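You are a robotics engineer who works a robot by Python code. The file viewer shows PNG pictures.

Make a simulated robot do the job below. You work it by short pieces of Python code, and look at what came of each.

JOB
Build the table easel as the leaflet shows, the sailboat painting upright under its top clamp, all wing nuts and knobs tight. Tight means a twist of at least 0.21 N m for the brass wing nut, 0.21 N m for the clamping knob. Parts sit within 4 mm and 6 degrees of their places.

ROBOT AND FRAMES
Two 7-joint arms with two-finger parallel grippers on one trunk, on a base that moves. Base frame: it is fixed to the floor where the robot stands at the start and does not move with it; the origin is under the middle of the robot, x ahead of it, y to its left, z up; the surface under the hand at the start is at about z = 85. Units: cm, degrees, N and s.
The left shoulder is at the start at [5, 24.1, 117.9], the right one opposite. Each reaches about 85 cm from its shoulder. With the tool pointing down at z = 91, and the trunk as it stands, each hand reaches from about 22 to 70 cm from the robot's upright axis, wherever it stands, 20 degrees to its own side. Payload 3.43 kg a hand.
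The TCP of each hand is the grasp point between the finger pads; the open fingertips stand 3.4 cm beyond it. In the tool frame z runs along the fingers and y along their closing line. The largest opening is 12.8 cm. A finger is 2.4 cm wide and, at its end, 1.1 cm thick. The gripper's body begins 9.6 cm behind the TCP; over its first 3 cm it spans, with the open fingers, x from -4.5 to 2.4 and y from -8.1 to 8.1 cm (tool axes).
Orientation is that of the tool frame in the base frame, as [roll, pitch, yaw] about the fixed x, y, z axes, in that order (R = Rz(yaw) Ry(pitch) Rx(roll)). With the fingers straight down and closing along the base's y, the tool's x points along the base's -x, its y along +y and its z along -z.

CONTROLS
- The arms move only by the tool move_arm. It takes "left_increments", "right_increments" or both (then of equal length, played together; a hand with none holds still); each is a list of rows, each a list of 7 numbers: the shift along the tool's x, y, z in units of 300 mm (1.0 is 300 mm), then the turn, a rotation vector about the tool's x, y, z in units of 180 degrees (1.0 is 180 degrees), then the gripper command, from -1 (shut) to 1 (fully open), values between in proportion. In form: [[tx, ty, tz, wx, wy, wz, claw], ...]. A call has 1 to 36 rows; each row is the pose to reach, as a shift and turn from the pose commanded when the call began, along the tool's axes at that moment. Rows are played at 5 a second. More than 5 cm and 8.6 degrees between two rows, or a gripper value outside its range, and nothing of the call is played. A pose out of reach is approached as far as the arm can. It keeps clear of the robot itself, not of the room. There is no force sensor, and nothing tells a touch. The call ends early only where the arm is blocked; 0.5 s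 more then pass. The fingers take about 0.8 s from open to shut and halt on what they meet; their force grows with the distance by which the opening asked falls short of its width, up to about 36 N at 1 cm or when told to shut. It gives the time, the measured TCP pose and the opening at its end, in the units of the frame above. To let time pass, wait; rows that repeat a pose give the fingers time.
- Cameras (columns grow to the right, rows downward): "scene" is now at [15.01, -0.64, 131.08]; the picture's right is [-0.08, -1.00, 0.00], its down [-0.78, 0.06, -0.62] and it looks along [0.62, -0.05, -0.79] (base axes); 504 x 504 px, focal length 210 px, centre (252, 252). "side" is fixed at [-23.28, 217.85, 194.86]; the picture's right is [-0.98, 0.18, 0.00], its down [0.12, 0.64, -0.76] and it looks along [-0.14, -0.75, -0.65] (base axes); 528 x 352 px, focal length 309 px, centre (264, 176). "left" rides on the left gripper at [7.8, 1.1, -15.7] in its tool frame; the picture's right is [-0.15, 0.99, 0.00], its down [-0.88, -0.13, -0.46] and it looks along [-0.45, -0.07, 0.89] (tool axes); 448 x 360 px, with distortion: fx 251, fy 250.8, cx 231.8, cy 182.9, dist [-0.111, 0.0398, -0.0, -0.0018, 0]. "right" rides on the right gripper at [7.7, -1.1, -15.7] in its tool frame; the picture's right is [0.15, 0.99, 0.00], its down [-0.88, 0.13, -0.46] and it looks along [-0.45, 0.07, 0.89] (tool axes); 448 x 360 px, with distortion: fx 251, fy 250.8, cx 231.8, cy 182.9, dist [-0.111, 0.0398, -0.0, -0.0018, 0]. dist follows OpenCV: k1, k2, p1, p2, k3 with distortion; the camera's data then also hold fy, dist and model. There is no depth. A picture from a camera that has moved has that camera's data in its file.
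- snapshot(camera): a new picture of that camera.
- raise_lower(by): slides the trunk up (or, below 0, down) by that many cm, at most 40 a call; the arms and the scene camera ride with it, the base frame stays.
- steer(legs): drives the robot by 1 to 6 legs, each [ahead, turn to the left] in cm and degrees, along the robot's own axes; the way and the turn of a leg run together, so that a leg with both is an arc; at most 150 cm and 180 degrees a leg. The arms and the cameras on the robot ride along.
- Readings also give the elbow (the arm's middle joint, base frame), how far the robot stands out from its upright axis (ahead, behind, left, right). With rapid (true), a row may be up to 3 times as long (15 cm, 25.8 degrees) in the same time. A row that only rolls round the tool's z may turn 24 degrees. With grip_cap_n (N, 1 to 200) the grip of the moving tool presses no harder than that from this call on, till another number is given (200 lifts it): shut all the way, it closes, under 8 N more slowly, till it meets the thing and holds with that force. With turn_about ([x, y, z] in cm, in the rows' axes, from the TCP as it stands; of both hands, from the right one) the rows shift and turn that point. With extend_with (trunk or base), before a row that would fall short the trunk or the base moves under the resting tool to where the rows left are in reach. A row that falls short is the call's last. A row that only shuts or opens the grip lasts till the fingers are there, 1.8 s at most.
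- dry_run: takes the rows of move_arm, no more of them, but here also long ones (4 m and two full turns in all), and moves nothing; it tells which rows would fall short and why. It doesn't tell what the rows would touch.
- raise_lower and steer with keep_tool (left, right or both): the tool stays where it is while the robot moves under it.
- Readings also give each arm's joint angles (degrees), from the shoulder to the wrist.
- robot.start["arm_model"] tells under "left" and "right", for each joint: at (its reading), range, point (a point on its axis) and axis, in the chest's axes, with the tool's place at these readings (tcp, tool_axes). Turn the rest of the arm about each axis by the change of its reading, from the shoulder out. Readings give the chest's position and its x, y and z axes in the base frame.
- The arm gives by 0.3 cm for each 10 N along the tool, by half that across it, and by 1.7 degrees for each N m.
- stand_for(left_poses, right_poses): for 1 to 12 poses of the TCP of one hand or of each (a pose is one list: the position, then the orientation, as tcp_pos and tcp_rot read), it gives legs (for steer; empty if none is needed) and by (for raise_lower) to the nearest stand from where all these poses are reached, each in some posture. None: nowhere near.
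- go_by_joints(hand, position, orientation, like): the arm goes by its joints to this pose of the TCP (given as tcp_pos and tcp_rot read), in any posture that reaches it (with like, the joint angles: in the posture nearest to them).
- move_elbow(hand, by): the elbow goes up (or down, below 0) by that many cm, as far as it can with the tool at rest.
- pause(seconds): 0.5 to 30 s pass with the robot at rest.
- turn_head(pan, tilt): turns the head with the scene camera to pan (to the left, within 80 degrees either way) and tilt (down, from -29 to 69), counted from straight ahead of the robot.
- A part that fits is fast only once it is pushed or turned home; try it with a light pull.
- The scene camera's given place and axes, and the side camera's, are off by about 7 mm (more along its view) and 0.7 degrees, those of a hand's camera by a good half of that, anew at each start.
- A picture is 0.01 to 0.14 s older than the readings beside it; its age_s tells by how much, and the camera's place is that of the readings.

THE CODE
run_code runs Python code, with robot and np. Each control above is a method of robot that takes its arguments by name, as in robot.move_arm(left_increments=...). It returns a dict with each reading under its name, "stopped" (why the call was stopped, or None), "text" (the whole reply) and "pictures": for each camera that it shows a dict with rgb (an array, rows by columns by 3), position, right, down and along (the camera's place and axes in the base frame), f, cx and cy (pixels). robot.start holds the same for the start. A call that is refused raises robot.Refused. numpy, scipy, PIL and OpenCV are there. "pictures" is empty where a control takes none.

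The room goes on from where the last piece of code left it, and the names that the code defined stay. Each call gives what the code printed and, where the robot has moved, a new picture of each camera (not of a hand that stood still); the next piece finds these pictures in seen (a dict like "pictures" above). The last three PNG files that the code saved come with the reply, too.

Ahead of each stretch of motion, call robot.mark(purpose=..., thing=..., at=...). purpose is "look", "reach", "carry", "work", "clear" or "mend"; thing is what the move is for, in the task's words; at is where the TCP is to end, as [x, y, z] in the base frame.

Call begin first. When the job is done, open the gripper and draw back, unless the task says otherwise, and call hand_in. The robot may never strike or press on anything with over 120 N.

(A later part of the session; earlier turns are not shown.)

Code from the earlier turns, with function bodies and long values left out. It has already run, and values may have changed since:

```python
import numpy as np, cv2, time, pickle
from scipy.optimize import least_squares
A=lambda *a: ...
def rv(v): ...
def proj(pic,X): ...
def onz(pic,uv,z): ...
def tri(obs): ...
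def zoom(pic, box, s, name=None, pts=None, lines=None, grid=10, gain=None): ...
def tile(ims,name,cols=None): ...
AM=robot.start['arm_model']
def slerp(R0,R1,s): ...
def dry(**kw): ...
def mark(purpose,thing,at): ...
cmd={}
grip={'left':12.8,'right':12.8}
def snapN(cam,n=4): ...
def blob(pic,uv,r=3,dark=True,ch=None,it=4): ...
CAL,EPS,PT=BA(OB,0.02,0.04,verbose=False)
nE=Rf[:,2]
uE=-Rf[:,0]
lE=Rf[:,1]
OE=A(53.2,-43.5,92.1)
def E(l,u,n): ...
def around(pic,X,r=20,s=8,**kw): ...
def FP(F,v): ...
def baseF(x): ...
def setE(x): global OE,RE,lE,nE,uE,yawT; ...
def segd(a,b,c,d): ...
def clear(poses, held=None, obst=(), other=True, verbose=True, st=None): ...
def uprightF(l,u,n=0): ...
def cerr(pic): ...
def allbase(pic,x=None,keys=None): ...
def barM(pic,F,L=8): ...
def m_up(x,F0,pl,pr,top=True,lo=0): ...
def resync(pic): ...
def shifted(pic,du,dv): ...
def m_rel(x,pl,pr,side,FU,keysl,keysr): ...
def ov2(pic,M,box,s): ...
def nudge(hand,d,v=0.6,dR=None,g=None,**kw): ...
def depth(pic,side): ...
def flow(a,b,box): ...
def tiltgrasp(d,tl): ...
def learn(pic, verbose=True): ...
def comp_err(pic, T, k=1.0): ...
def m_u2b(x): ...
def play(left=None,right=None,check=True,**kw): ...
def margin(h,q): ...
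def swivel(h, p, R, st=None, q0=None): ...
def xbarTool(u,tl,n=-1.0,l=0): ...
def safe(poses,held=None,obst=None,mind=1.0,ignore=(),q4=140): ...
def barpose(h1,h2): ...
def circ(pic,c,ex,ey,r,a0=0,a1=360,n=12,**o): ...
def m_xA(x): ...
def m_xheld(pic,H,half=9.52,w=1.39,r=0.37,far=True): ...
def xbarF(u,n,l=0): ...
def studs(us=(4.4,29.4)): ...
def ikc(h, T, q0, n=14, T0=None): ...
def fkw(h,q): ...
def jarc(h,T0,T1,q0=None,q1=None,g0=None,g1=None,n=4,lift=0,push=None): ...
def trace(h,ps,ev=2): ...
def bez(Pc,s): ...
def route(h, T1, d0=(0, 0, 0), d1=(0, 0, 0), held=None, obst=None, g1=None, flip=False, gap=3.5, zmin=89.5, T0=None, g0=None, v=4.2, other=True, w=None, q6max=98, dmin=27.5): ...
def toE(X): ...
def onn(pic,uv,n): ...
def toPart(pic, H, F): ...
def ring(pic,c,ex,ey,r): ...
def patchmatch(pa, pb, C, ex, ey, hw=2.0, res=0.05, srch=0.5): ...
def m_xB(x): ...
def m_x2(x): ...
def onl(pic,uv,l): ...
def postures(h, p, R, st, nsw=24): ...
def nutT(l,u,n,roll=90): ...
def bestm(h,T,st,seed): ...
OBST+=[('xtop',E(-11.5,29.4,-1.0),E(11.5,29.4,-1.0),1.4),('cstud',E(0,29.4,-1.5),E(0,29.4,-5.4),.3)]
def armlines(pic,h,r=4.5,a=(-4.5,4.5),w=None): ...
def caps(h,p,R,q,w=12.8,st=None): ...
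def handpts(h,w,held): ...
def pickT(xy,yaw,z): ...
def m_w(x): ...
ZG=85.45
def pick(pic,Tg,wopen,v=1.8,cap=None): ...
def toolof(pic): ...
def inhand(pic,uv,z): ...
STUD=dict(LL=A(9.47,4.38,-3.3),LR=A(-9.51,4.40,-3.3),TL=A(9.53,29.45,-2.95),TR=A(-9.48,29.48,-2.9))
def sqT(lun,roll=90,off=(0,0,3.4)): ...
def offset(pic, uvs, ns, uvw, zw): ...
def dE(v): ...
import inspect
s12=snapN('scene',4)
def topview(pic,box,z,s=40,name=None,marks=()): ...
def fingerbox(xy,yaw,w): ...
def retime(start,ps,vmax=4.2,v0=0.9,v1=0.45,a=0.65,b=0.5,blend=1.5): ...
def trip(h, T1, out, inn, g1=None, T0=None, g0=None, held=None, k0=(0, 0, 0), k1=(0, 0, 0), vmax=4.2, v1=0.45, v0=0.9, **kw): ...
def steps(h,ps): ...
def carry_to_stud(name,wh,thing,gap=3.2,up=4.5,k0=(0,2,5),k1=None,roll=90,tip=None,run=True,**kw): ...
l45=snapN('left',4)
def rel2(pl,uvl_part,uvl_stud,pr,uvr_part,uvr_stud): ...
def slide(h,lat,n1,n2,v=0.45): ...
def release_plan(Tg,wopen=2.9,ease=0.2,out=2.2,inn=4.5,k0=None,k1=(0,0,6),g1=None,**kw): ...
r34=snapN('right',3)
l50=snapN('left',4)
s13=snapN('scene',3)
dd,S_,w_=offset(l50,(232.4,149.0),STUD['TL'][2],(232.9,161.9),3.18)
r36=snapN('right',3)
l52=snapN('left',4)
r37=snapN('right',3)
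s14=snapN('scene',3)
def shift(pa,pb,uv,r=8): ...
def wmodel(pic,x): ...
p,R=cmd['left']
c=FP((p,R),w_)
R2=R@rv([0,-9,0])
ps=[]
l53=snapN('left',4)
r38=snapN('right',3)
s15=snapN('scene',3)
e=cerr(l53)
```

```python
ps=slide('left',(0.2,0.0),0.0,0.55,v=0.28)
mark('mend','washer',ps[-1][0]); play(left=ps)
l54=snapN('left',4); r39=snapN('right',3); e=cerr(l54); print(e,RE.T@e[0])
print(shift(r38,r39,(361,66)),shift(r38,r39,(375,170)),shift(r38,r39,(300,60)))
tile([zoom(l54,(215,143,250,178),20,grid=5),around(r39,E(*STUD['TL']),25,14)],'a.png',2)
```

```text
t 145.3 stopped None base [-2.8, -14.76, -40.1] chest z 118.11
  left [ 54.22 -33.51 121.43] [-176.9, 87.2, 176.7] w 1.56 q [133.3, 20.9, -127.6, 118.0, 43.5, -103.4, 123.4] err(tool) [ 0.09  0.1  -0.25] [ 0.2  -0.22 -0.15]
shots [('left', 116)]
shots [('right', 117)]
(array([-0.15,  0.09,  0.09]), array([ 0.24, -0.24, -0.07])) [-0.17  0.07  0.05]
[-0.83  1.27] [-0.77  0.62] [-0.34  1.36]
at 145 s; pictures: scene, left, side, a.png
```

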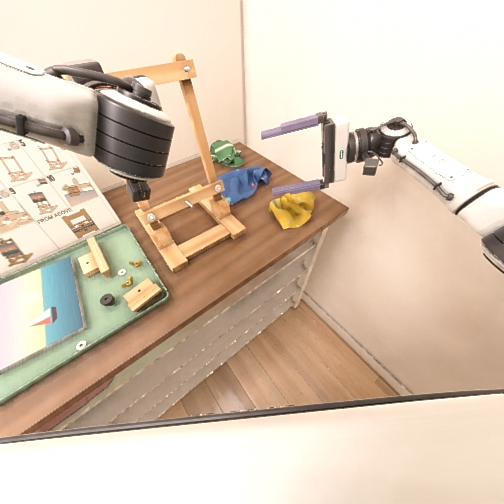

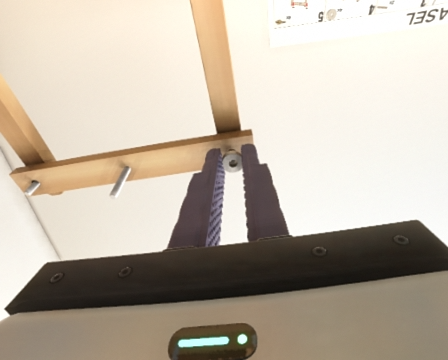

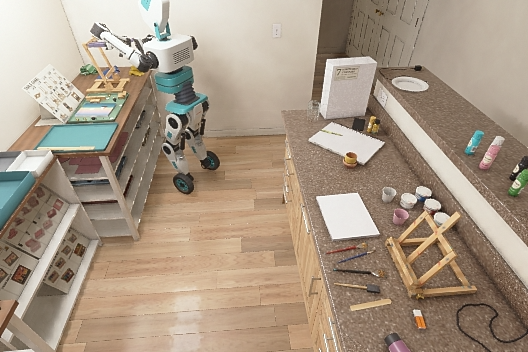

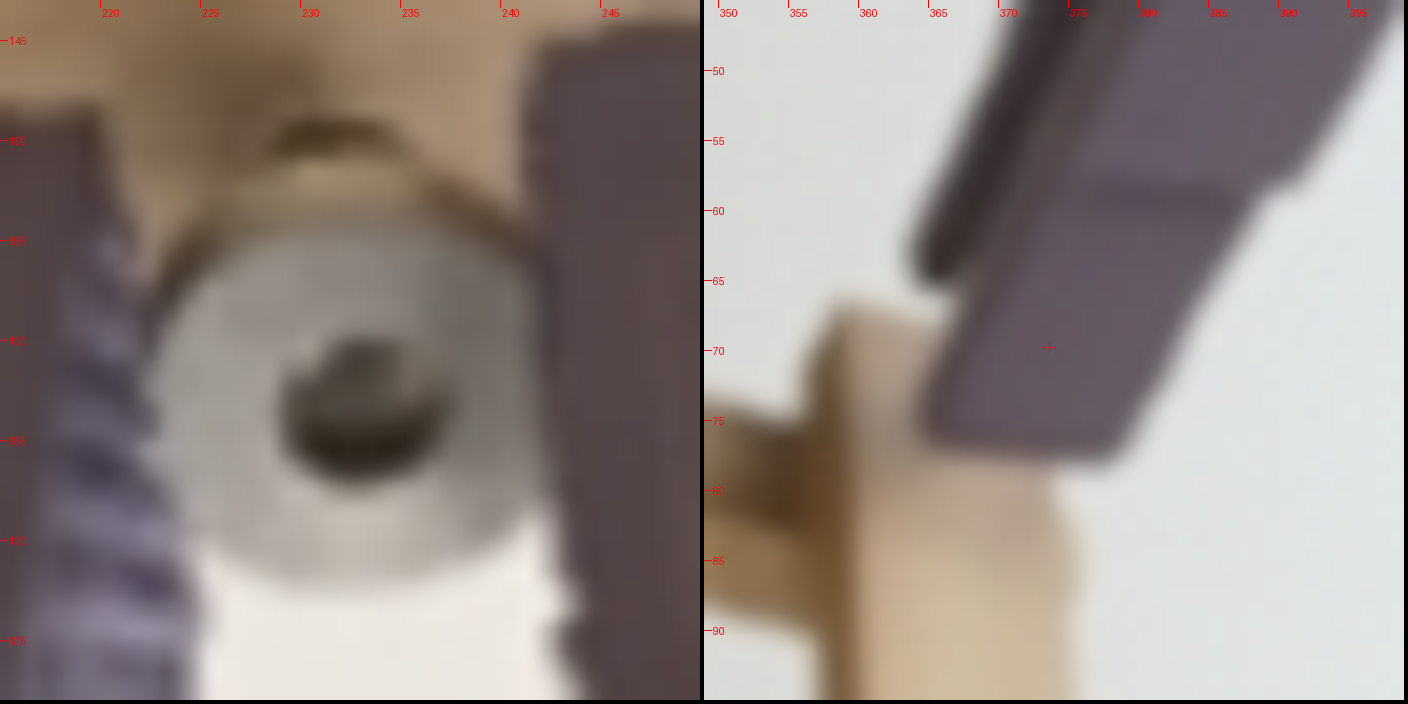

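```python
mark('mend','washer',cmd['left'][0]+0.15*uE)
p,R=cmd['left']; play(left=[(p+0.08*uE-0.03*nE,R,0),(p+0.16*uE-0.05*nE,R,0)])
l55=snapN('left',4); r40=snapN('right',3); e=cerr(l55); print(e,RE.T@e[0])
print(shift(r38,r40,(361,66)),shift(r38,r40,(375,170)),shift(r38,r40,(300,60)),shift(r38,r40,(290,50),5))
tile([zoom(l55,(215,143,250,178),20,grid=5),around(r40,E(*STUD['TL']),25,14)],'a.png',2)
```

```text
t 146.2 stopped None base [-2.79, -14.76, -40.1] chest z 118.11
  left [ 54.43 -33.6  121.6 ] [-176.7, 87.1, 176.8] w 1.56 q [133.5, 21.1, -127.6, 117.8, 43.6, -103.1, 123.1] err(tool) [ 0.07  0.03 -0.01] [ 0.3  -0.13 -0.16]
shots [('left', 118)]
shots [('right', 119)]
(array([0.12, 0.36, 0.01]), array([ 0.13, -0.09, -0.16])) [0.08 0.37 0.03]
[-0.23  0.42] [-0.18  0.13] [-0.11  0.08] [-0.07  0.12]
at 146 s; pictures: scene, side, a.png
```

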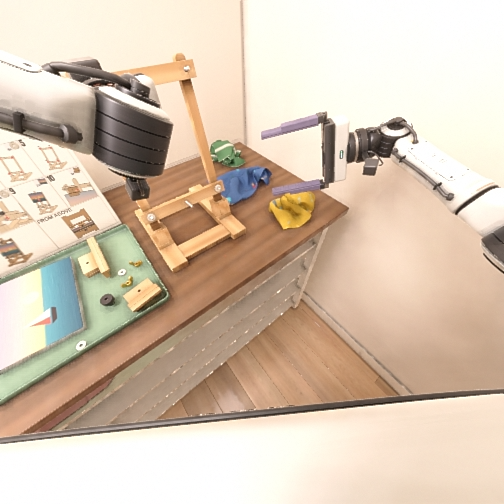

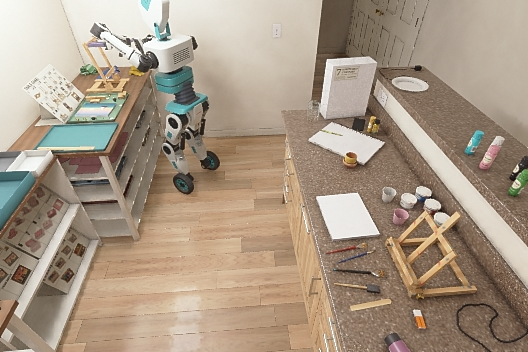

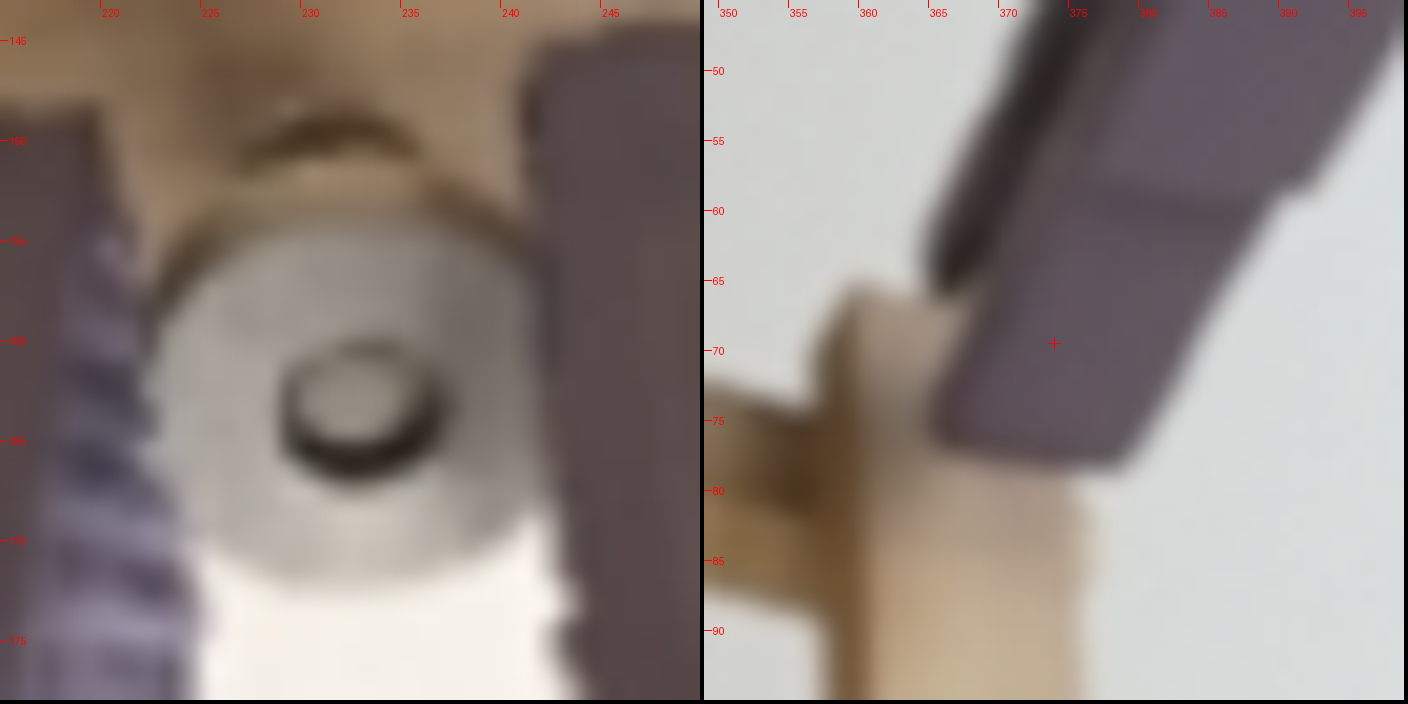

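```python
p,R=cmd['left']; ps=[(p+s*nE,R,0) for s in (0.25,0.5,0.7,0.8)]
mark('carry','washer',ps[-1][0]); play(left=ps)
l56=snapN('left',4); r41=snapN('right',3); e=cerr(l56); print(e,RE.T@e[0])
print(shift(r38,r41,(361,66)),shift(r38,r41,(375,170)),shift(r38,r41,(300,60)),shift(r38,r41,(290,50),5))
tile([zoom(l56,(215,143,250,178),20,grid=5),around(r41,E(*STUD['TL']),25,14)],'a.png',2)
```

```text
t 147.3 stopped None base [-2.8, -14.76, -40.1] chest z 118.11
  left [ 55.05 -33.6  121.42] [-177.3, 87.2, 176.3] w 1.56 q [133.0, 21.6, -128.2, 117.1, 42.4, -102.3, 122.8] err(tool) [ 0.09  0.1  -0.18] [ 0.2  -0.22 -0.13]
shots [('left', 120)]
shots [('right', 121)]
(array([-0.17,  0.11, -0.02]), array([ 0.27, -0.21, -0.02])) [-0.17  0.09 -0.05]
[-1.09  0.46] [-0.73  0.16] [-0.3  0.8] [-0.08  0.5 ]
at 147 s; pictures: scene, left, side, a.png
```

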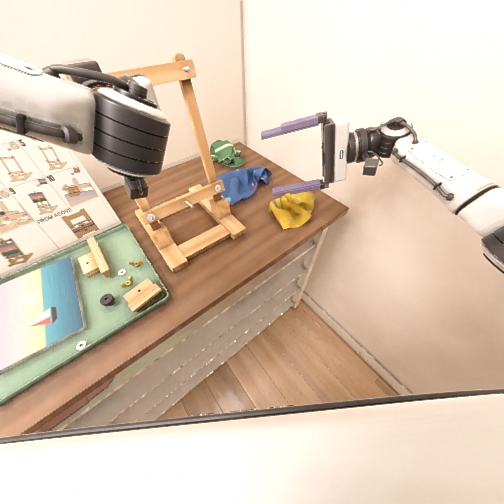

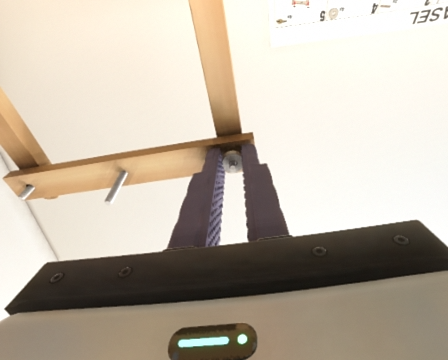

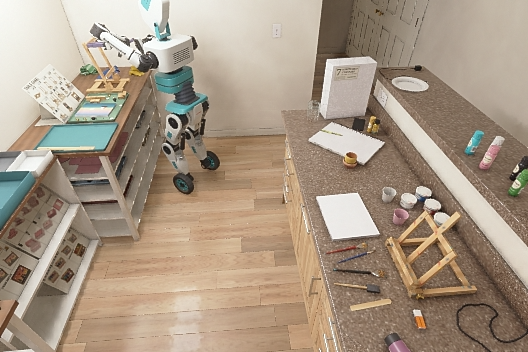

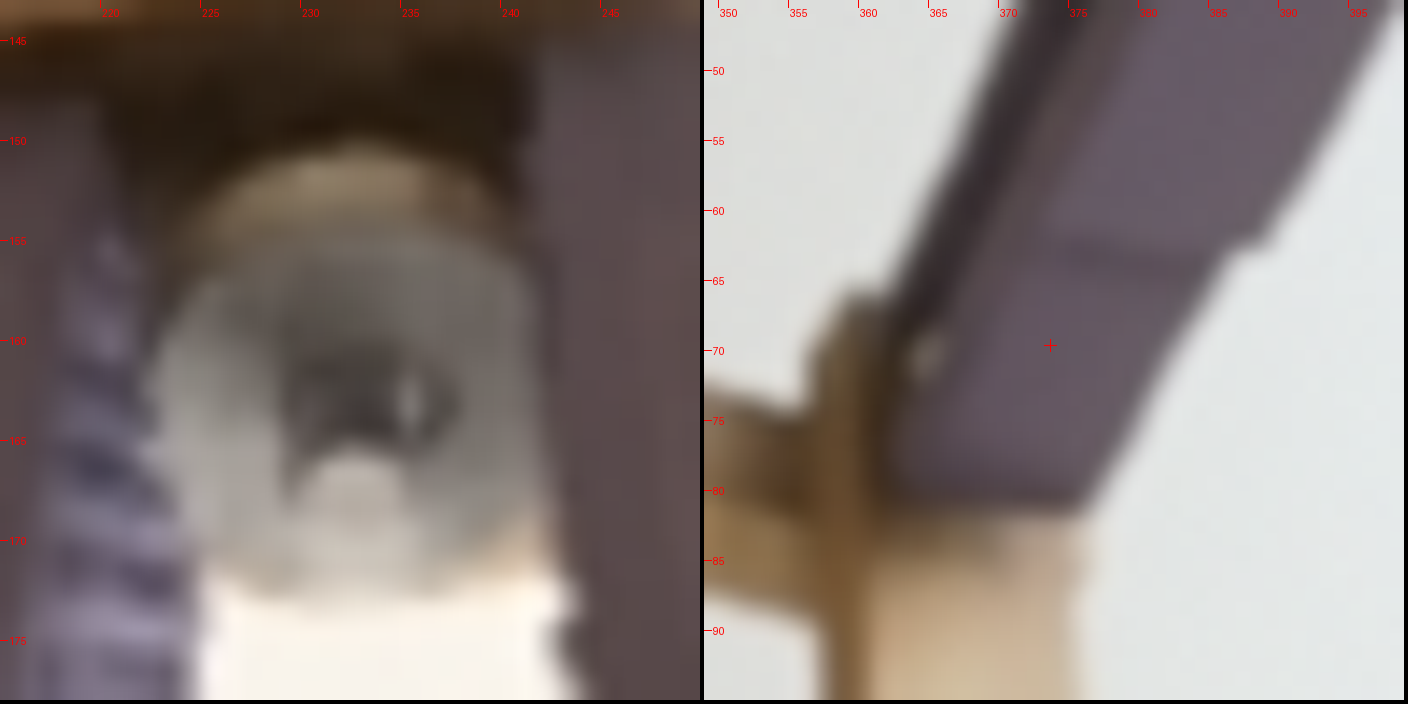

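```python
Tg=pickT(PT['w2'][:2]+A(0.15,0),-6,ZG+0.03); Th=(Tg[0]+A(0,0,3.5),Tg[1])
r0_,ps=release_plan(Th,ease=0.15,g1=3.4,inn=1.0,v1=0.8,k0=-3*nE+4*lE-2*uE,k1=(2,-1,5),q6max=100,dmin=29); trace('left',ps,2); print(dry(left=ps))
print(AM['left'] if isinstance(AM,dict) else '')
```

```text
route cost 5.6 [-1. -4.  1.  3. -2.  1.  2.  5.  1. -2.  5.  1.]
18 (np.float64(4.145522671439269), np.float64(7.541681279010502))
rows 18 ik {'left': 0.02} closest [((-0.2, 0), ('left', 'finger', 'xtop')), ((0.3, 0), ('left', 'finger', 'stud')), ((1.2, 0), ('left', 'finger', 'uprL')), ((3.5, 17), ('left', 'finger', 'table')), ((5.9, 0), ('left', 'finger', 'cstud')), ((10.4, 0), ('left', 'body', 'cstud'))]
   left q end [ 123.   89. -128.  136.   87.  -86.   81.] min [ 123.   20. -128.  118.   44. -106.   81.] max [ 136.   89. -114.  136.   95.  -86.  124.]
   0 [ 54. -34. 122.] 0.02 [ 133.   21. -127.  118.   44. -103.  123.] [ 40.  -6. 137.]
   2 [ 52. -32. 121.] 0.0 [ 135.   23. -124.  124.   49. -106.  124.] [ 40.  -5. 138.]
   4 [ 50. -28. 118.] 0.0 [ 136.   32. -119.  129.   60. -102.  120.] [ 41.  -1. 137.]
   6 [ 49. -25. 115.] 0.0 [ 136.   41. -115.  131.   72.  -97.  113.] [ 42.   4. 135.]
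   8 [ 48. -22. 111.] 0.0 [ 136.   50. -114.  131.   82.  -94.  106.] [ 43.   8. 133.]
   10 [ 47. -18. 107.] 0.0 [ 134.   61. -116.  131.   91.  -92.   97.] [ 43.  13. 129.]
   12 [ 45. -12. 101.] 0.0 [ 130.   74. -120.  132.   95.  -91.   88.] [ 42.  18. 124.]
   14 [43. -8. 95.] 0.0 [ 126.   87. -125.  135.   91.  -90.   82.] [ 39.  22. 119.]
   16 [42. -7. 93.] 0.0 [ 124.   89. -127.  136.   88.  -87.   81.] [ 38.  23. 118.]
   17 [42. -7. 92.] 0.02 [ 123.   89. -128.  136.   87.  -86.   81.] [ 38.  23. 118.]
every row is in reach
{'at': [117.98, 26.95, -77.09, 99.59, 120.55, -109.23, 80.8], 'range': [[-66.0, 170.0], [-23.0, 147.0], [-147.0, 147.0], [2.0, 144.0], [-164.0, 164.0], [-115.0, 115.0], [-172.0, 172.0]], 'point': [[5.0, 17.67, 0.0], [5.0, 24.11, 0.0], [12.32, 28.33, 3.89], [29.97, 36.43, 13.77], [33.06, 28.08, 17.89], [36.13, 9.06, 24.61], [36.12, 9.06, 19.11]], 'axis': [[0.0, -1.0, 0.0], [-0.4691, 0.0, 0.8831], [-0.7872, -0.4532, -0.4182], [0.5467, -0.1992, -0.8133], [-0.1502, 0.9322, -0.3292], [-0.9873, -0.1589, 0.0003], [0.0003, -0.0001, 1.0]], 'slides': [False, False, False, False, False, False, False], 'tcp': [36.12, 9.07, 1.01], 'tool_axes': [[-1.0, 0.001, 0.0003], [0.001, 1.0, 0.0001], [-0.0003, 0.0001, -1.0]]}
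at 147 s; pictures: scene, side
```

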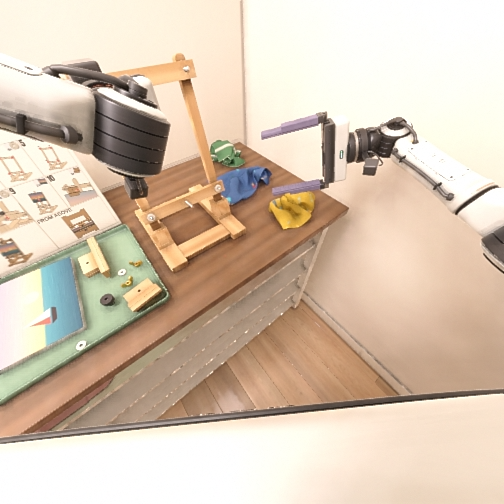

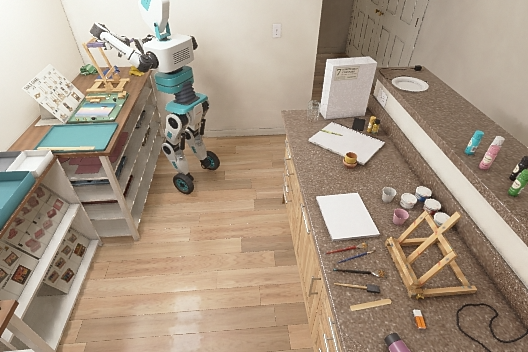

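```python
mark('clear','washer',r0_[0][0]-2.2*nE); play(left=r0_)
mark('reach','washer',Tg[0]); play(left=ps)
l57=snapN('left',4); r42=snapN('right',4); s16=snapN('scene',4); learn(l57)
tile([zoom(l57,(170,100,300,220),5),around(r42,E(*STUD['TL']),25,10),topview(l57,(37,-13,49,-1),85.6,50,marks=fingerbox(toolof(l57)[0],-6,3.4))],'b.png',3)
```

```text
t 148.1 stopped None base [-2.79, -14.76, -40.1] chest z 118.11
  left [ 54.93 -33.53 121.39] [176.6, 87.0, 170.4] w 2.9 q [132.8, 21.3, -127.9, 116.9, 43.0, -102.6, 122.5] err(tool) [ 0.15  0.15 -0.16] [-0.01 -0.03  0.17]
t 152.3 stopped None base [-2.8, -14.76, -40.1] chest z 118.11
  left [41.73 -6.92 92.25] [-179.9, 0.0, 173.8] w 3.39 q [119.6, 89.1, -125.1, 136.6, 86.3, -85.8, 81.3] err(tool) [0.08 0.06 0.13] [0.1 0.  0.2]
shots [('left', 122)]
shots [('right', 123)]
shots [('scene', 124)]
learn [ 0.03 -0.01 -0.03 -0.03 -0.01 -0.03] err now [ 0.06 -0.01 -0.12] [0.05 0.01 0.1 ]
at 152 s; pictures: scene, left, side, b.png
```

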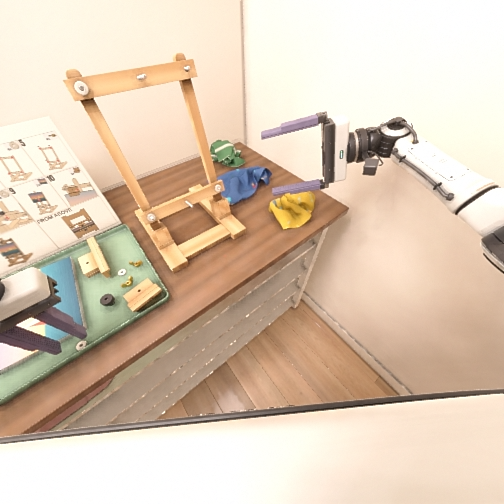

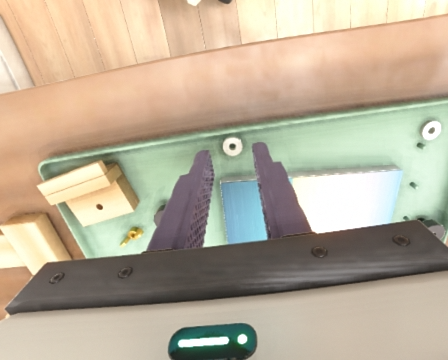

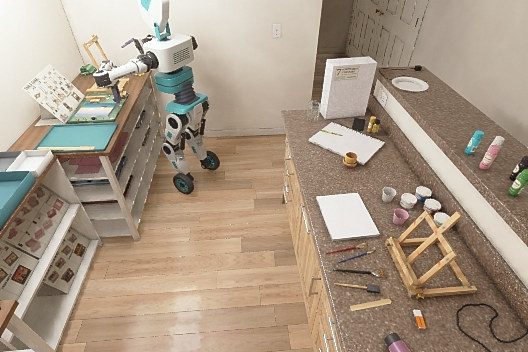

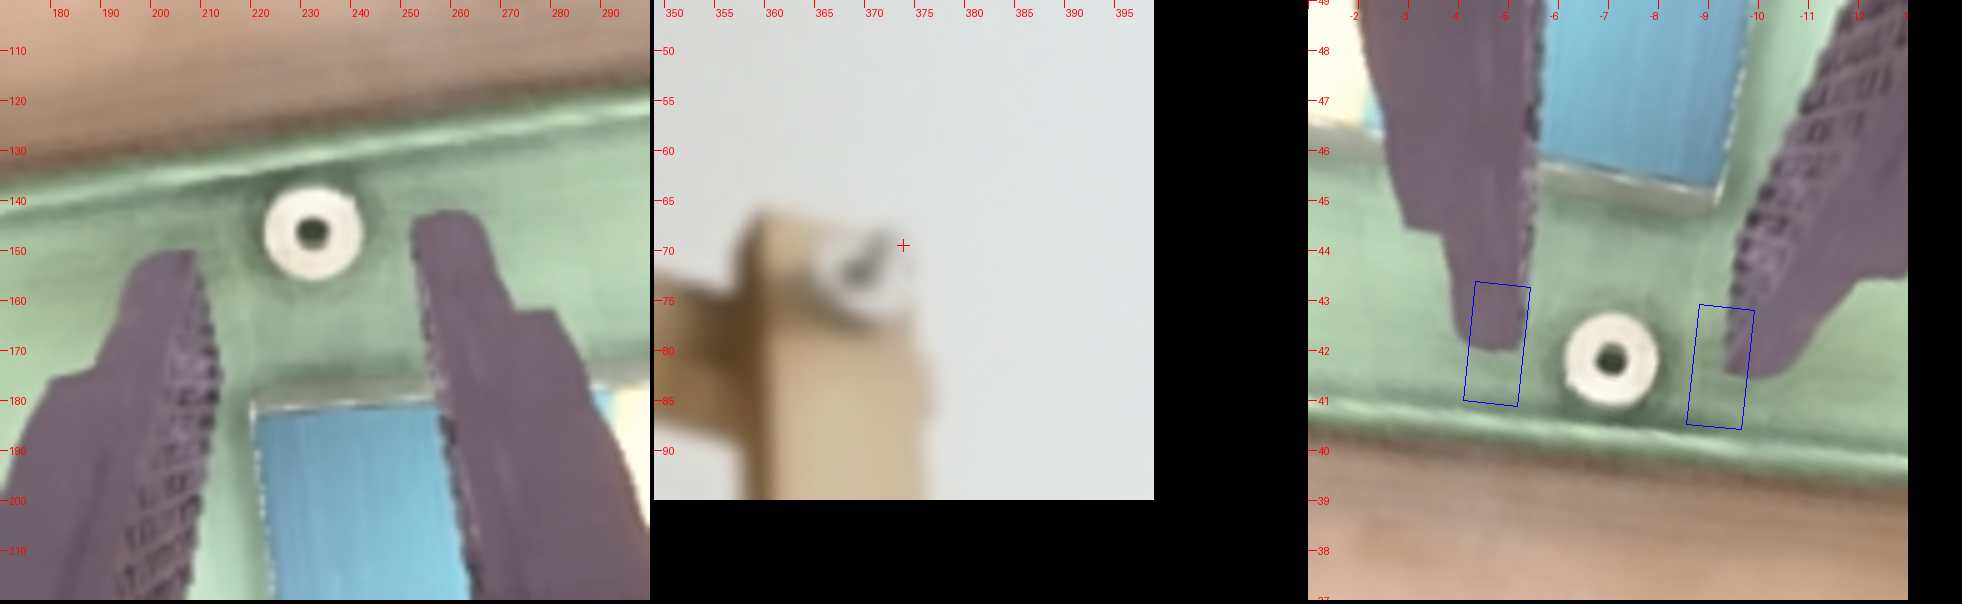

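```python
def descend(pic,xy,ztip,wopen,R=None,vmax=1.5,close=0,**kw):
    p,R0=cmd['left']; R=R0 if R is None else R; e=toolof(pic)[0]-p
    Tg=A(xy[0],xy[1],ztip+3.4)-0.6*e
    ps=retime((p,R0,grip['left']),[(Tg+A(0,0,1.5),R,wopen),(Tg,R,wopen)],vmax=vmax)
    return Tg,ps+[(Tg,R,close)]
uv=blob(l57,(232.5,146.3),3); X=onz(l57,uv,85.75); print(uv,X,toolof(l57)[0])
Tg,ps=descend(l57,X[:2]+A(0.15,0),ZG+0.02,2.9)
mark('reach','washer',Tg); play(left=ps)
l58=snapN('left',4); print(cerr(l58))
w_=inhand(l58,blob(l58,(232.7,162.5),3),3.18); print(w_)
tile([zoom(l58,(220,148,246,176),20,grid=5,lines=wmodel(l58,np.r_[w_,t])) for t in (0,6)]+[zoom(l58,(205,135,260,185),11,grid=5)],'a.png',3)
```

```text
[232.49 146.11] [41.69 -7.06 85.75] [41.89 -7.01 92.23]
t 154.1 stopped None base [-2.79, -14.76, -40.1] chest z 118.11
  left [41.82 -6.97 88.7 ] [-179.9, 0.0, 173.8] w 1.67 q [114.4, 88.0, -128.0, 135.5, 80.9, -79.8, 81.8] err(tool) [-0.    0.08  0.24] [0.07 0.01 0.17]
shots [('left', 125)]
(array([ 0.11,  0.14, -0.03]), array([0.06, 0.11, 0.1 ]))
[ 0.13 -0.05  3.18]
at 154 s; pictures: scene, left, side, a.png
```

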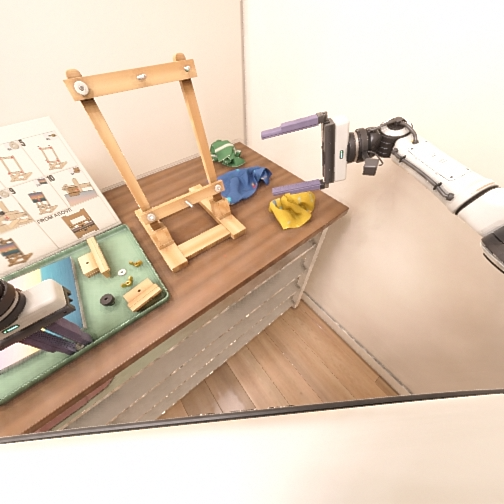

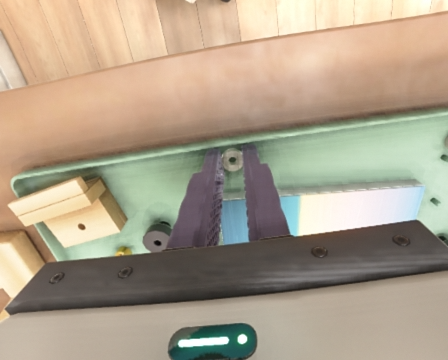

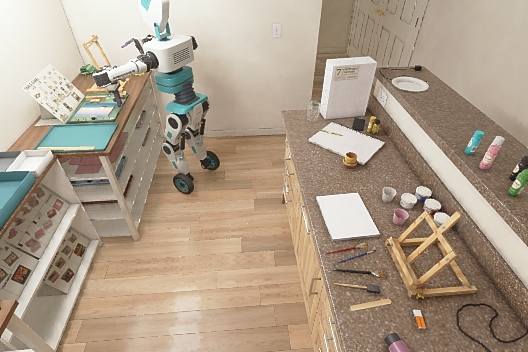

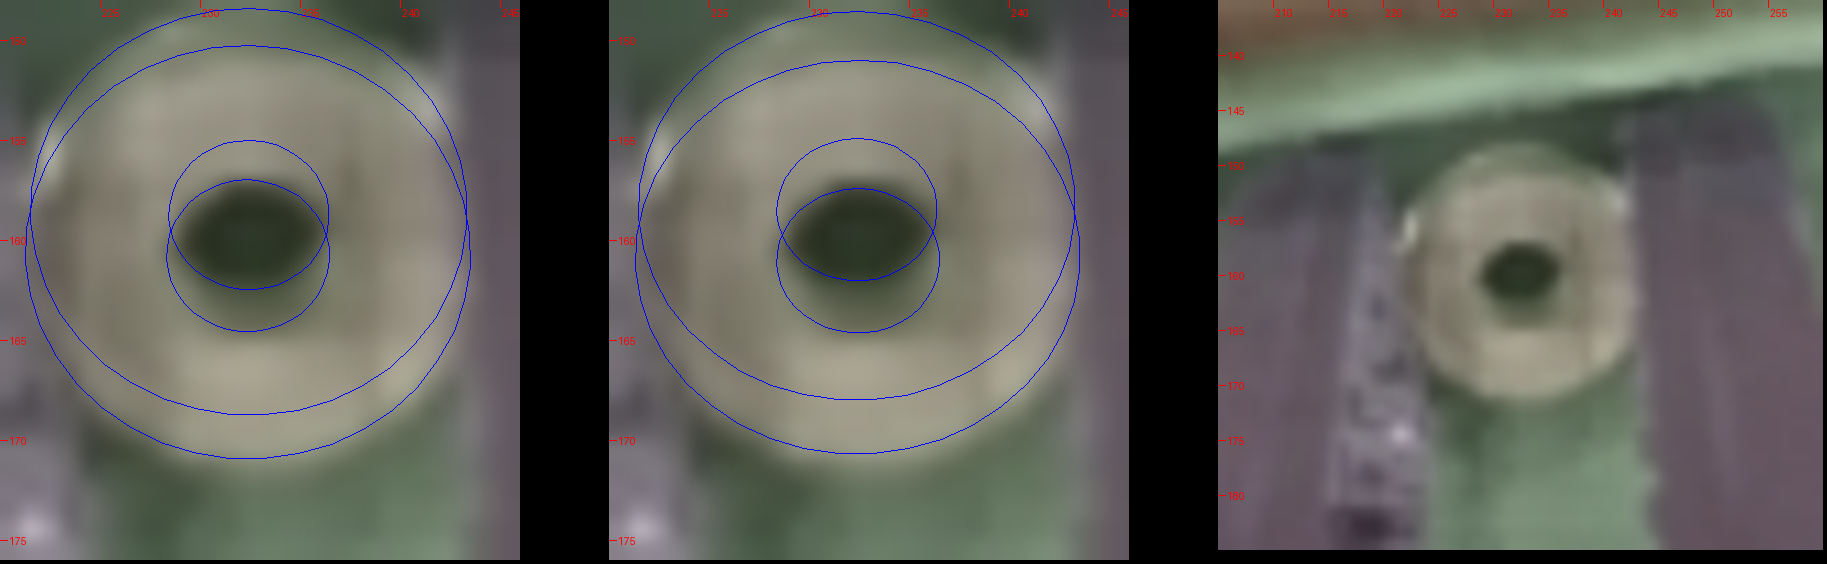

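```python
def tracked(pa,pb,X,r=7):
    uv=proj(pa,X); a=cv2.cvtColor(pa['rgb'],cv2.COLOR_RGB2GRAY).astype(np.float32); b=cv2.cvtColor(pb['rgb'],cv2.COLOR_RGB2GRAY).astype(np.float32)
    x,y=np.round(uv).astype(int); m=7
    if min(x,y)<r+m or x>a.shape[1]-r-m-1 or y>a.shape[0]-r-m-1: return None
    up=lambda z: cv2.resize(z,None,fx=4,fy=4,interpolation=cv2.INTER_CUBIC)
    T=up(a[y-r:y+r+1,x-r:x+r+1]); I=up(b[y-r-m:y+r+m+1,x-r-m:x+r+m+1]); res=cv2.matchTemplate(I,T,cv2.TM_CCOEFF_NORMED)
    _,sc,_,(i,j)=cv2.minMaxLoc(res)
    if sc<0.88 or i in(0,res.shape[1]-1) or j in(0,res.shape[0]-1): return None
    px=lambda l,c,r_: 0.5*(l-r_)/(l-2*c+r_)
    return uv+A(i+px(*res[j,i-1:i+2]),j+px(*res[j-1:j+2,i]))/4-m
def easel_shift(pairs,feats,stat):
    obs=[]
    for k,(pa,pb) in enumerate(pairs):
        for X in feats:
            uv=tracked(pa,pb,X)
            if uv is not None: obs.append((k,X,uv,1))
        for X in stat:
            uv=tracked(pa,pb,X)
            if uv is not None: obs.append((k,X,uv,0))
    def f(x):
        res=[]
        for k,X,uv,mv in obs:
            Y=OE+rv([0,0,x[2]])@(X-OE)+A(x[0],x[1],0) if mv else X
            pb=pairs[k][1]; c=x[3+6*k:9+6*k]; Y=pb['position']+rv(c[3:])@(Y-pb['position'])+c[:3]
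            res.append((proj(pb,Y)-uv)/0.2)
        return np.r_[np.concatenate(res),np.concatenate([np.r_[x[3+6*k:6+6*k]/0.1,x[6+6*k:9+6*k]/0.2] for k in range(len(pairs))])]
    s=least_squares(f,np.zeros(3+6*len(pairs)),loss='soft_l1'); r=f(s.x)[:2*len(obs)].reshape(-1,2)*0.2
    print('shift',s.x[:3],'n',[(k,sum(o[0]==k and o[3] for o in obs),sum(o[0]==k and not o[3] for o in obs)) for k in range(len(pairs))],'rms',r.std().round(2))
    for o,rr_ in zip(obs,r):
        if np.abs(rr_).max()>0.5: print('  ',o[0],toE(o[1]).round(1),o[3],rr_)
    return s.x[:3]
EF=[PT['bFLo'],PT['bFRo'],PT['bFLi'],PT['bFRi'],E(11,0,-1.7),E(-11,0,-1.7),E(8,0,-1.7),E(-8,0,-1.7),E(0,4.35,-5.5),E(-11.5,5.7,-1.9),E(-11.5,3,-1.9),E(-11.5,30.8,-1.5),E(-11.5,28,-1.5),E(0,29.4,-5),E(-9.5,29.5,-2.7),E(9.5,32,0),E(-9.5,32,0)]
SF=[PT['k2'],PT['ch'],PT['lh'],PT['nC'],PT['w3']]+[PT['lf%d'%i] for i in range(0,35,2)]+[onz(s12,uv,87) for uv in((300,205),(265,180),(225,150),(290,220),(345,208))]
sh1=easel_shift([(s12,s16),(r34,r42)],EF,SF)
```

```text
shift [ 0.17  0.13 -0.89] n [(0, 12, 8), (1, 14, 8)] rms 0.18
   0 [-7.3 -7.  -9.3] 1 [ 0.52 -0.43]
   1 [11.   0.  -1.7] 1 [0.61 0.29]
   1 [ 9.5 32.  -0. ] 1 [-0.07 -0.67]
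at 154 s; pictures: none, as the robot has not moved
```

```python
def moveE(sh):
    global OE,lE,uE,nE,RE,OBST,EF
    Rz=rv([0,0,sh[2]]); O0=OE.copy(); mv=lambda X: O0+Rz@(A(X)-O0)+A(sh[0],sh[1],0)
    OBST[:]=[(o[0],mv(o[1]),mv(o[2]),o[3]) if o[0]!='leaf' else o for o in OBST]; EF=[mv(X) for X in EF]
    OE=mv(O0); lE=Rz@lE; uE=Rz@uE; nE=Rz@nE; RE=Rz@RE
    print('OE',OE,'yaw',np.degrees(np.arctan2(nE[1],nE[0])))
a_=E(*STUD['TR']); moveE(sh1); print(a_,E(*STUD['TR']),toE(E(1,2,3)),dE(A(0,0,1)),nE)
wh=w_.copy(); wh[2]=3.4
ps=carry_to_stud('TR',wh,'washer',run=False,roll=0,up=3,k0=(2,-2,5),k1=-5*nE+3*lE-1*uE,q6max=100,dmin=29); trace('left',ps); print(dry(left=ps))
```

```text
OE [ 52.97 -43.    92.1 ] yaw -7.087229596117278
[ 55.06 -52.91 121.54] [ 55.07 -52.81 121.54] [1. 2. 3.] [ 0.97 -0.12 -0.21] [ 0.97 -0.12 -0.21]
route cost 0.9 [ 2. -1.  0.  1. -1. -0. -1.  3.  0.  1.  2.  1.]
19 (np.float64(3.7878225092944), np.float64(6.79644510170396))
rows 19 ik {'left': 0.01} closest [((0.9, 0), ('left', 'finger', 'table')), ((2.3, 18), ('left', 'finger', 'stud')), ((3.5, 18), ('left', 'finger', 'xtop')), ((4.5, 18), ('left', 'finger', 'uprR')), ((4.9, 15), ('left', 'finger', 'cstud')), ((8.2, 11), ('left', 'finger', 'uprL'))]
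   left q end [ 127.   -9. -121.   73.   61.  -93.  108.] min [ 116.   -9. -127.   73.   61.  -97.   81.] max [ 131.   89. -110.  136.   93.  -82.  115.]
   0 [42. -7. 90.] 0.0 [ 116.   88. -127.  136.   82.  -82.   82.] [ 39.  22. 118.]
   2 [42. -8. 93.] 0.0 [ 120.   87. -123.  135.   88.  -86.   82.] [ 39.  22. 119.]
   4 [ 44. -13.  98.] 0.0 [ 124.   73. -118.  132.   93.  -87.   91.] [ 43.  17. 123.]
   6 [ 45. -19. 103.] 0.0 [ 126.   58. -114.  129.   93.  -88.  100.] [ 44.  10. 128.]
   8 [ 45. -26. 107.] 0.0 [ 128.   44. -111.  124.   90.  -89.  108.] [ 44.   4. 132.]
   10 [ 45. -32. 112.] 0.0 [ 130.   30. -110.  116.   85.  -92.  113.] [ 42.  -3. 135.]
   12 [ 45. -38. 116.] 0.0 [ 131.   16. -111.  107.   78.  -95.  115.] [ 39.  -9. 137.]
   14 [ 46. -45. 120.] 0.0 [ 131.    3. -114.   94.   70.  -97.  114.] [ 35. -15. 138.]
   16 [ 47. -50. 123.] 0.0 [ 129.   -7. -119.   79.   63.  -95.  111.] [ 32. -19. 136.]
   18 [ 49. -52. 123.] 0.0 [ 127.   -9. -121.   73.   61.  -93.  108.] [ 31. -21. 135.]
every row is in reach
at 154 s; pictures: scene, side
```

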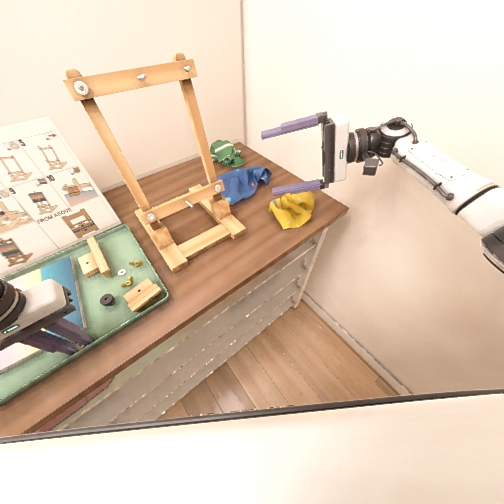

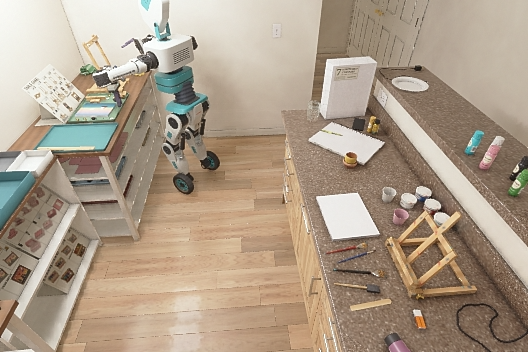

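```python
ps=carry_to_stud('TR',wh,'washer',run=True,roll=90,up=3,k0=(2,-2,5),k1=-5*nE+3*lE-1*uE,q6max=100,dmin=29)
l59=snapN('left',4); r43=snapN('right',4); learn(l59)
X=E(*STUD['TR'])
tile([zoom(l59,(205,130,260,180),14,grid=5,pts=[proj(l59,X)]),around(r43,X-1.5*nE,30,12,pts=[proj(r43,X)])],'a.png',2)
```

```text
route cost 4.4 [ 1. -1. -0.  4. -2. -1.  2. -0.  2.  8. -2.  5.]
22 (np.float64(3.761424114531162), np.float64(6.88176475908771))
rows 22 ik {'left': 0} closest [((0.9, 0), ('left', 'finger', 'table')), ((2.3, 21), ('left', 'finger', 'stud')), ((3.6, 21), ('left', 'finger', 'xtop')), ((4.3, 17), ('left', 'finger', 'cstud')), ((4.4, 21), ('left', 'finger', 'uprR')), ((6.9, 12), ('left', 'finger', 'uprL'))]
   left q end [ 128.  -10. -123.   72.   63.  -91.   19.] min [ 116.  -10. -127.   72.   63.  -98.   19.] max [ 131.   89. -112.  136.   93.  -82.   83.]
rows 20 ik {'left': 0.01} closest [((2.3, 19), ('left', 'finger', 'stud')), ((3.6, 19), ('left', 'finger', 'xtop')), ((4.3, 15), ('left', 'finger', 'cstud')), ((4.4, 19), ('left', 'finger', 'uprR')), ((4.5, 0), ('left', 'finger', 'table')), ((6.9, 10), ('left', 'finger', 'uprL'))]
   left q end [ 128.  -10. -123.   72.   63.  -91.   19.] min [ 120.  -10. -123.   72.   63.  -98.   19.] max [ 131.   86. -112.  135.   93.  -87.   83.]
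t 159.0 stopped None base [-2.79, -14.76, -40.1] chest z 118.06
  left [ 48.47 -52.2  122.84] [102.0, 0.2, 83.1] w 1.67 q [125.8, -9.5, -119.6, 72.1, 60.3, -93.7, 17.9] err(tool) [-0.08 -0.15 -0.15] [-0.    0.14 -0.23]
shots [('left', 126)]
shots [('right', 127)]
learn [-0.02  0.01 -0.01 -0.01 -0.01  0.  ] err now [-0.19  0.07 -0.12] [-0.02  0.07 -0.12]
at 159 s; pictures: scene, left, side, a.png
```

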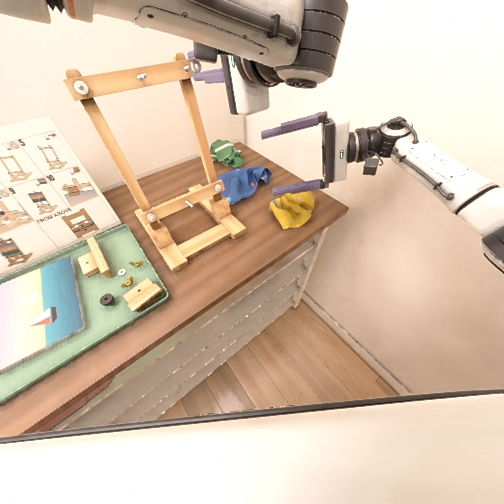

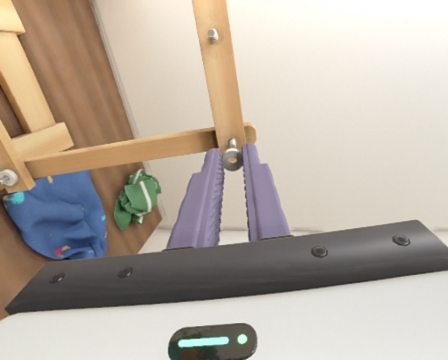

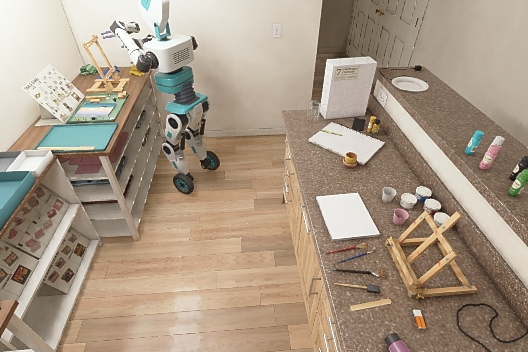

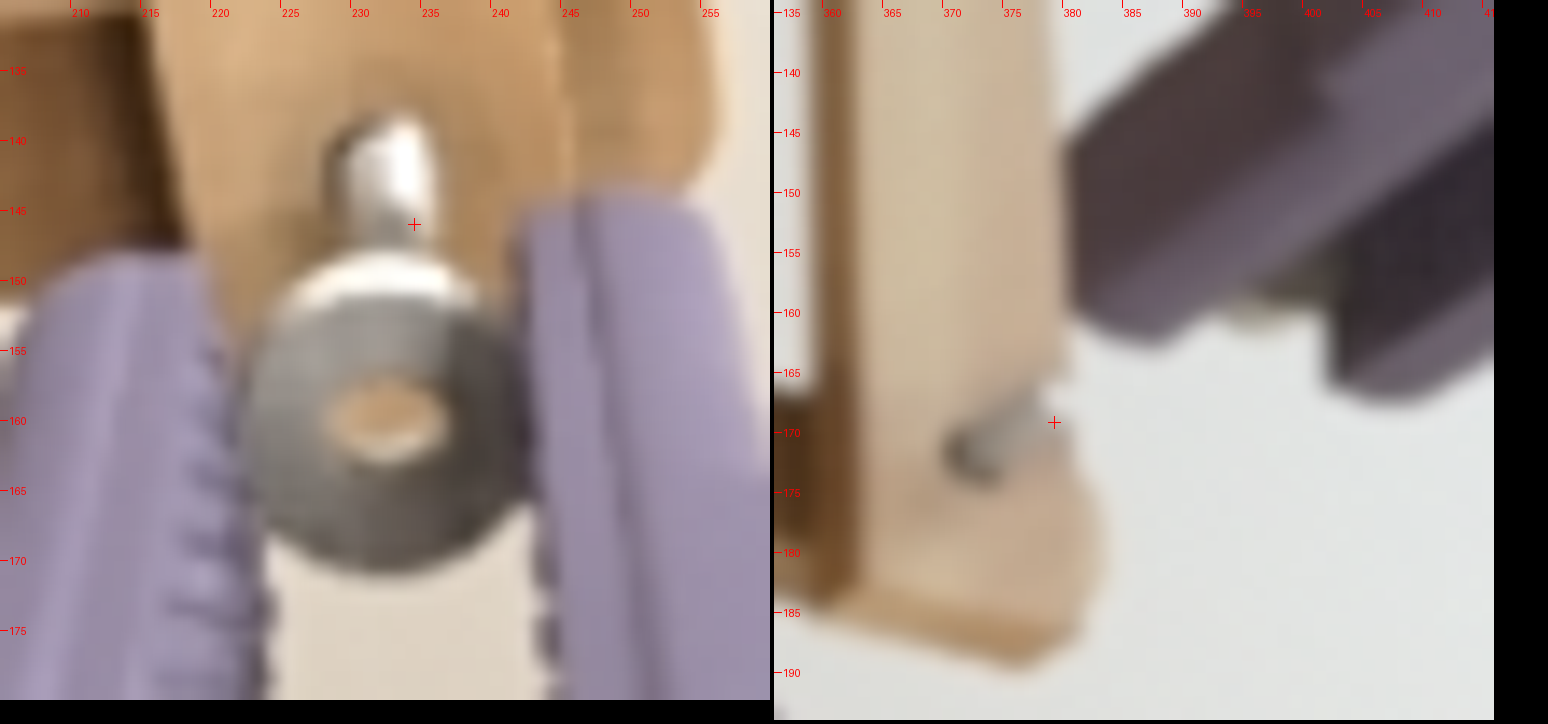

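```python
dd,S_,w_=offset(l59,(232.8,147.4),STUD['TR'][2],(232.5,159.8),3.18); print(dd,S_,w_)
t_=tri([(l59,(232.8,147.4)),(r43,(378.6,168.8))]); print(toE(t_[0] if isinstance(t_,tuple) else t_))
mark('carry','washer',cmd['left'][0]+dE(dd))
nudge('left',dE(dd-A(0,-0.03,0.45)),v=1.0)
l60=snapN('left',4); r44=snapN('right',3); print(cerr(l60))
ex_=proj(l60,FP(toolof(l60),w_+A(0,0,0.45))); print(ex_,proj(l60,E(*S_)))
tile([zoom(l60,(215,141,250,176),20,grid=5,pts=[ex_]),around(r44,E(*STUD['TR']),25,14)],'a.png',2)
```

```text
[-0.17 -0.02  3.61] [-9.59 29.29 -2.9 ] [ 0.13 -0.04  3.18]
[-9.54 29.29 -3.03]
t 160.5 stopped None base [-2.8, -14.76, -40.1] chest z 117.86
  left [ 51.66 -52.68 122.19] [102.1, 0.3, 83.1] w 1.67 q [123.9, -8.8, -122.3, 68.1, 59.4, -89.3, 16.4] err(tool) [-0.01 -0.11 -0.  ] [ 0.11  0.12 -0.32]
shots [('left', 128)]
shots [('right', 129)]
(array([ 0.07, -0.11,  0.08]), array([ 0.05,  0.16, -0.26]))
[232.53 157.8 ] [228.86 157.71]
at 160 s; pictures: scene, left, side, a.png
```

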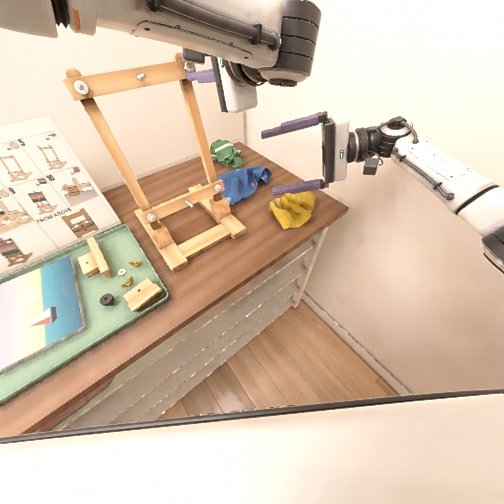

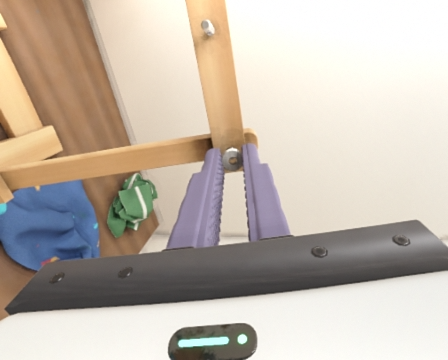

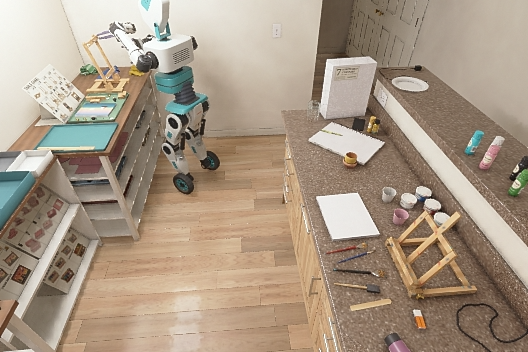

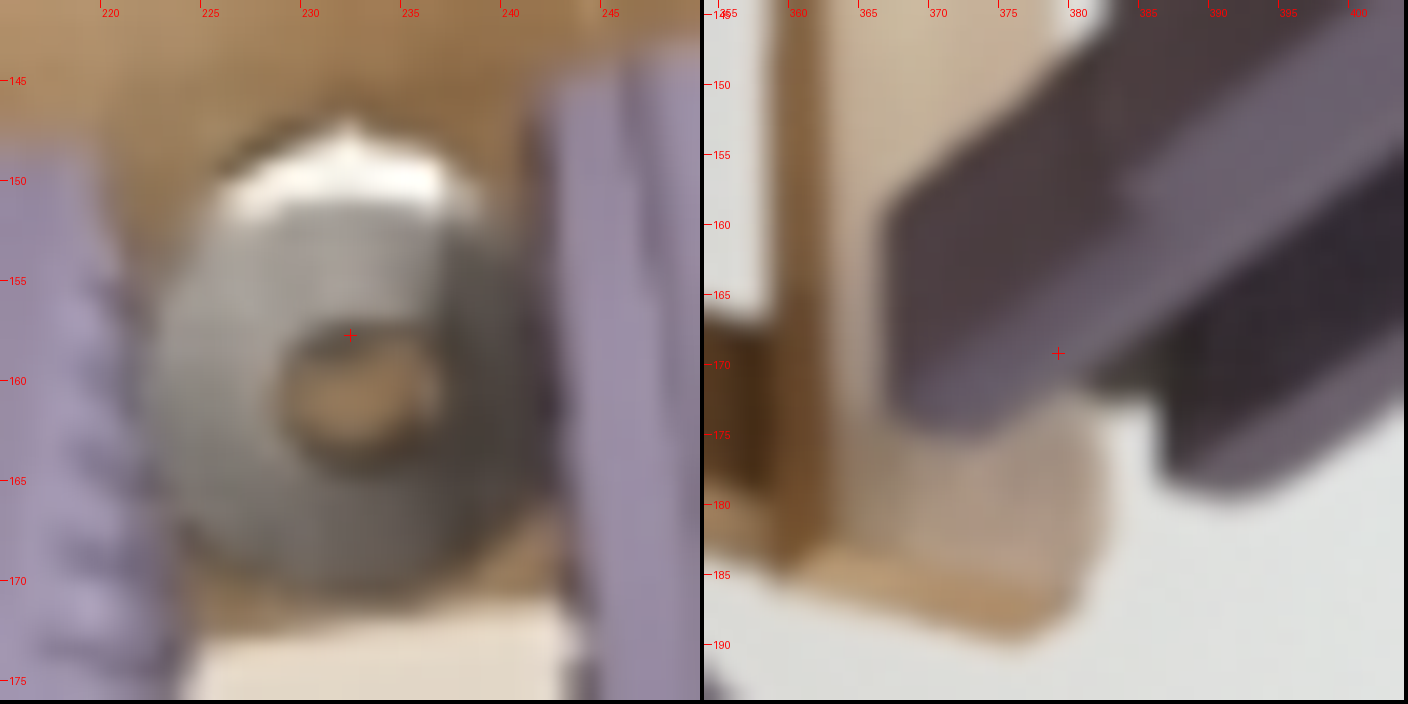

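```python
ps=slide('left',(0.10,-0.08),0.08,0.7,v=0.25)
mark('carry','washer',ps[-1][0]); play(left=ps)
l61=snapN('left',4); r45=snapN('right',3); e=cerr(l61); print(e,RE.T@e[0])
print(shift(r44,r45,(361,66)),shift(r44,r45,(362,184),4),shift(r44,r45,(385,103),5),shift(r44,r45,(290,50),5))
tile([zoom(l61,(215,141,250,176),20,grid=5),around(r45,E(*STUD['TR']),25,14)],'a.png',2)
```

```text
t 162.0 stopped None base [-2.79, -14.76, -40.1] chest z 117.86
  left [ 52.43 -52.6  121.98] [102.1, 0.3, 83.1] w 1.67 q [123.4, -8.2, -122.7, 68.0, 58.8, -88.6, 16.3] err(tool) [ 0.07 -0.08  0.08] [ 0.11  0.12 -0.32]
shots [('left', 130)]
shots [('right', 131)]
(array([0.07, 0.01, 0.06]), array([ 0.03,  0.04, -0.24])) [0.05 0.02 0.07]
[0.11 0.14] [12.55  1.61] [-0.23 -0.15] [-0.07 -0.08]
at 162 s; pictures: scene, left, side, a.png
```

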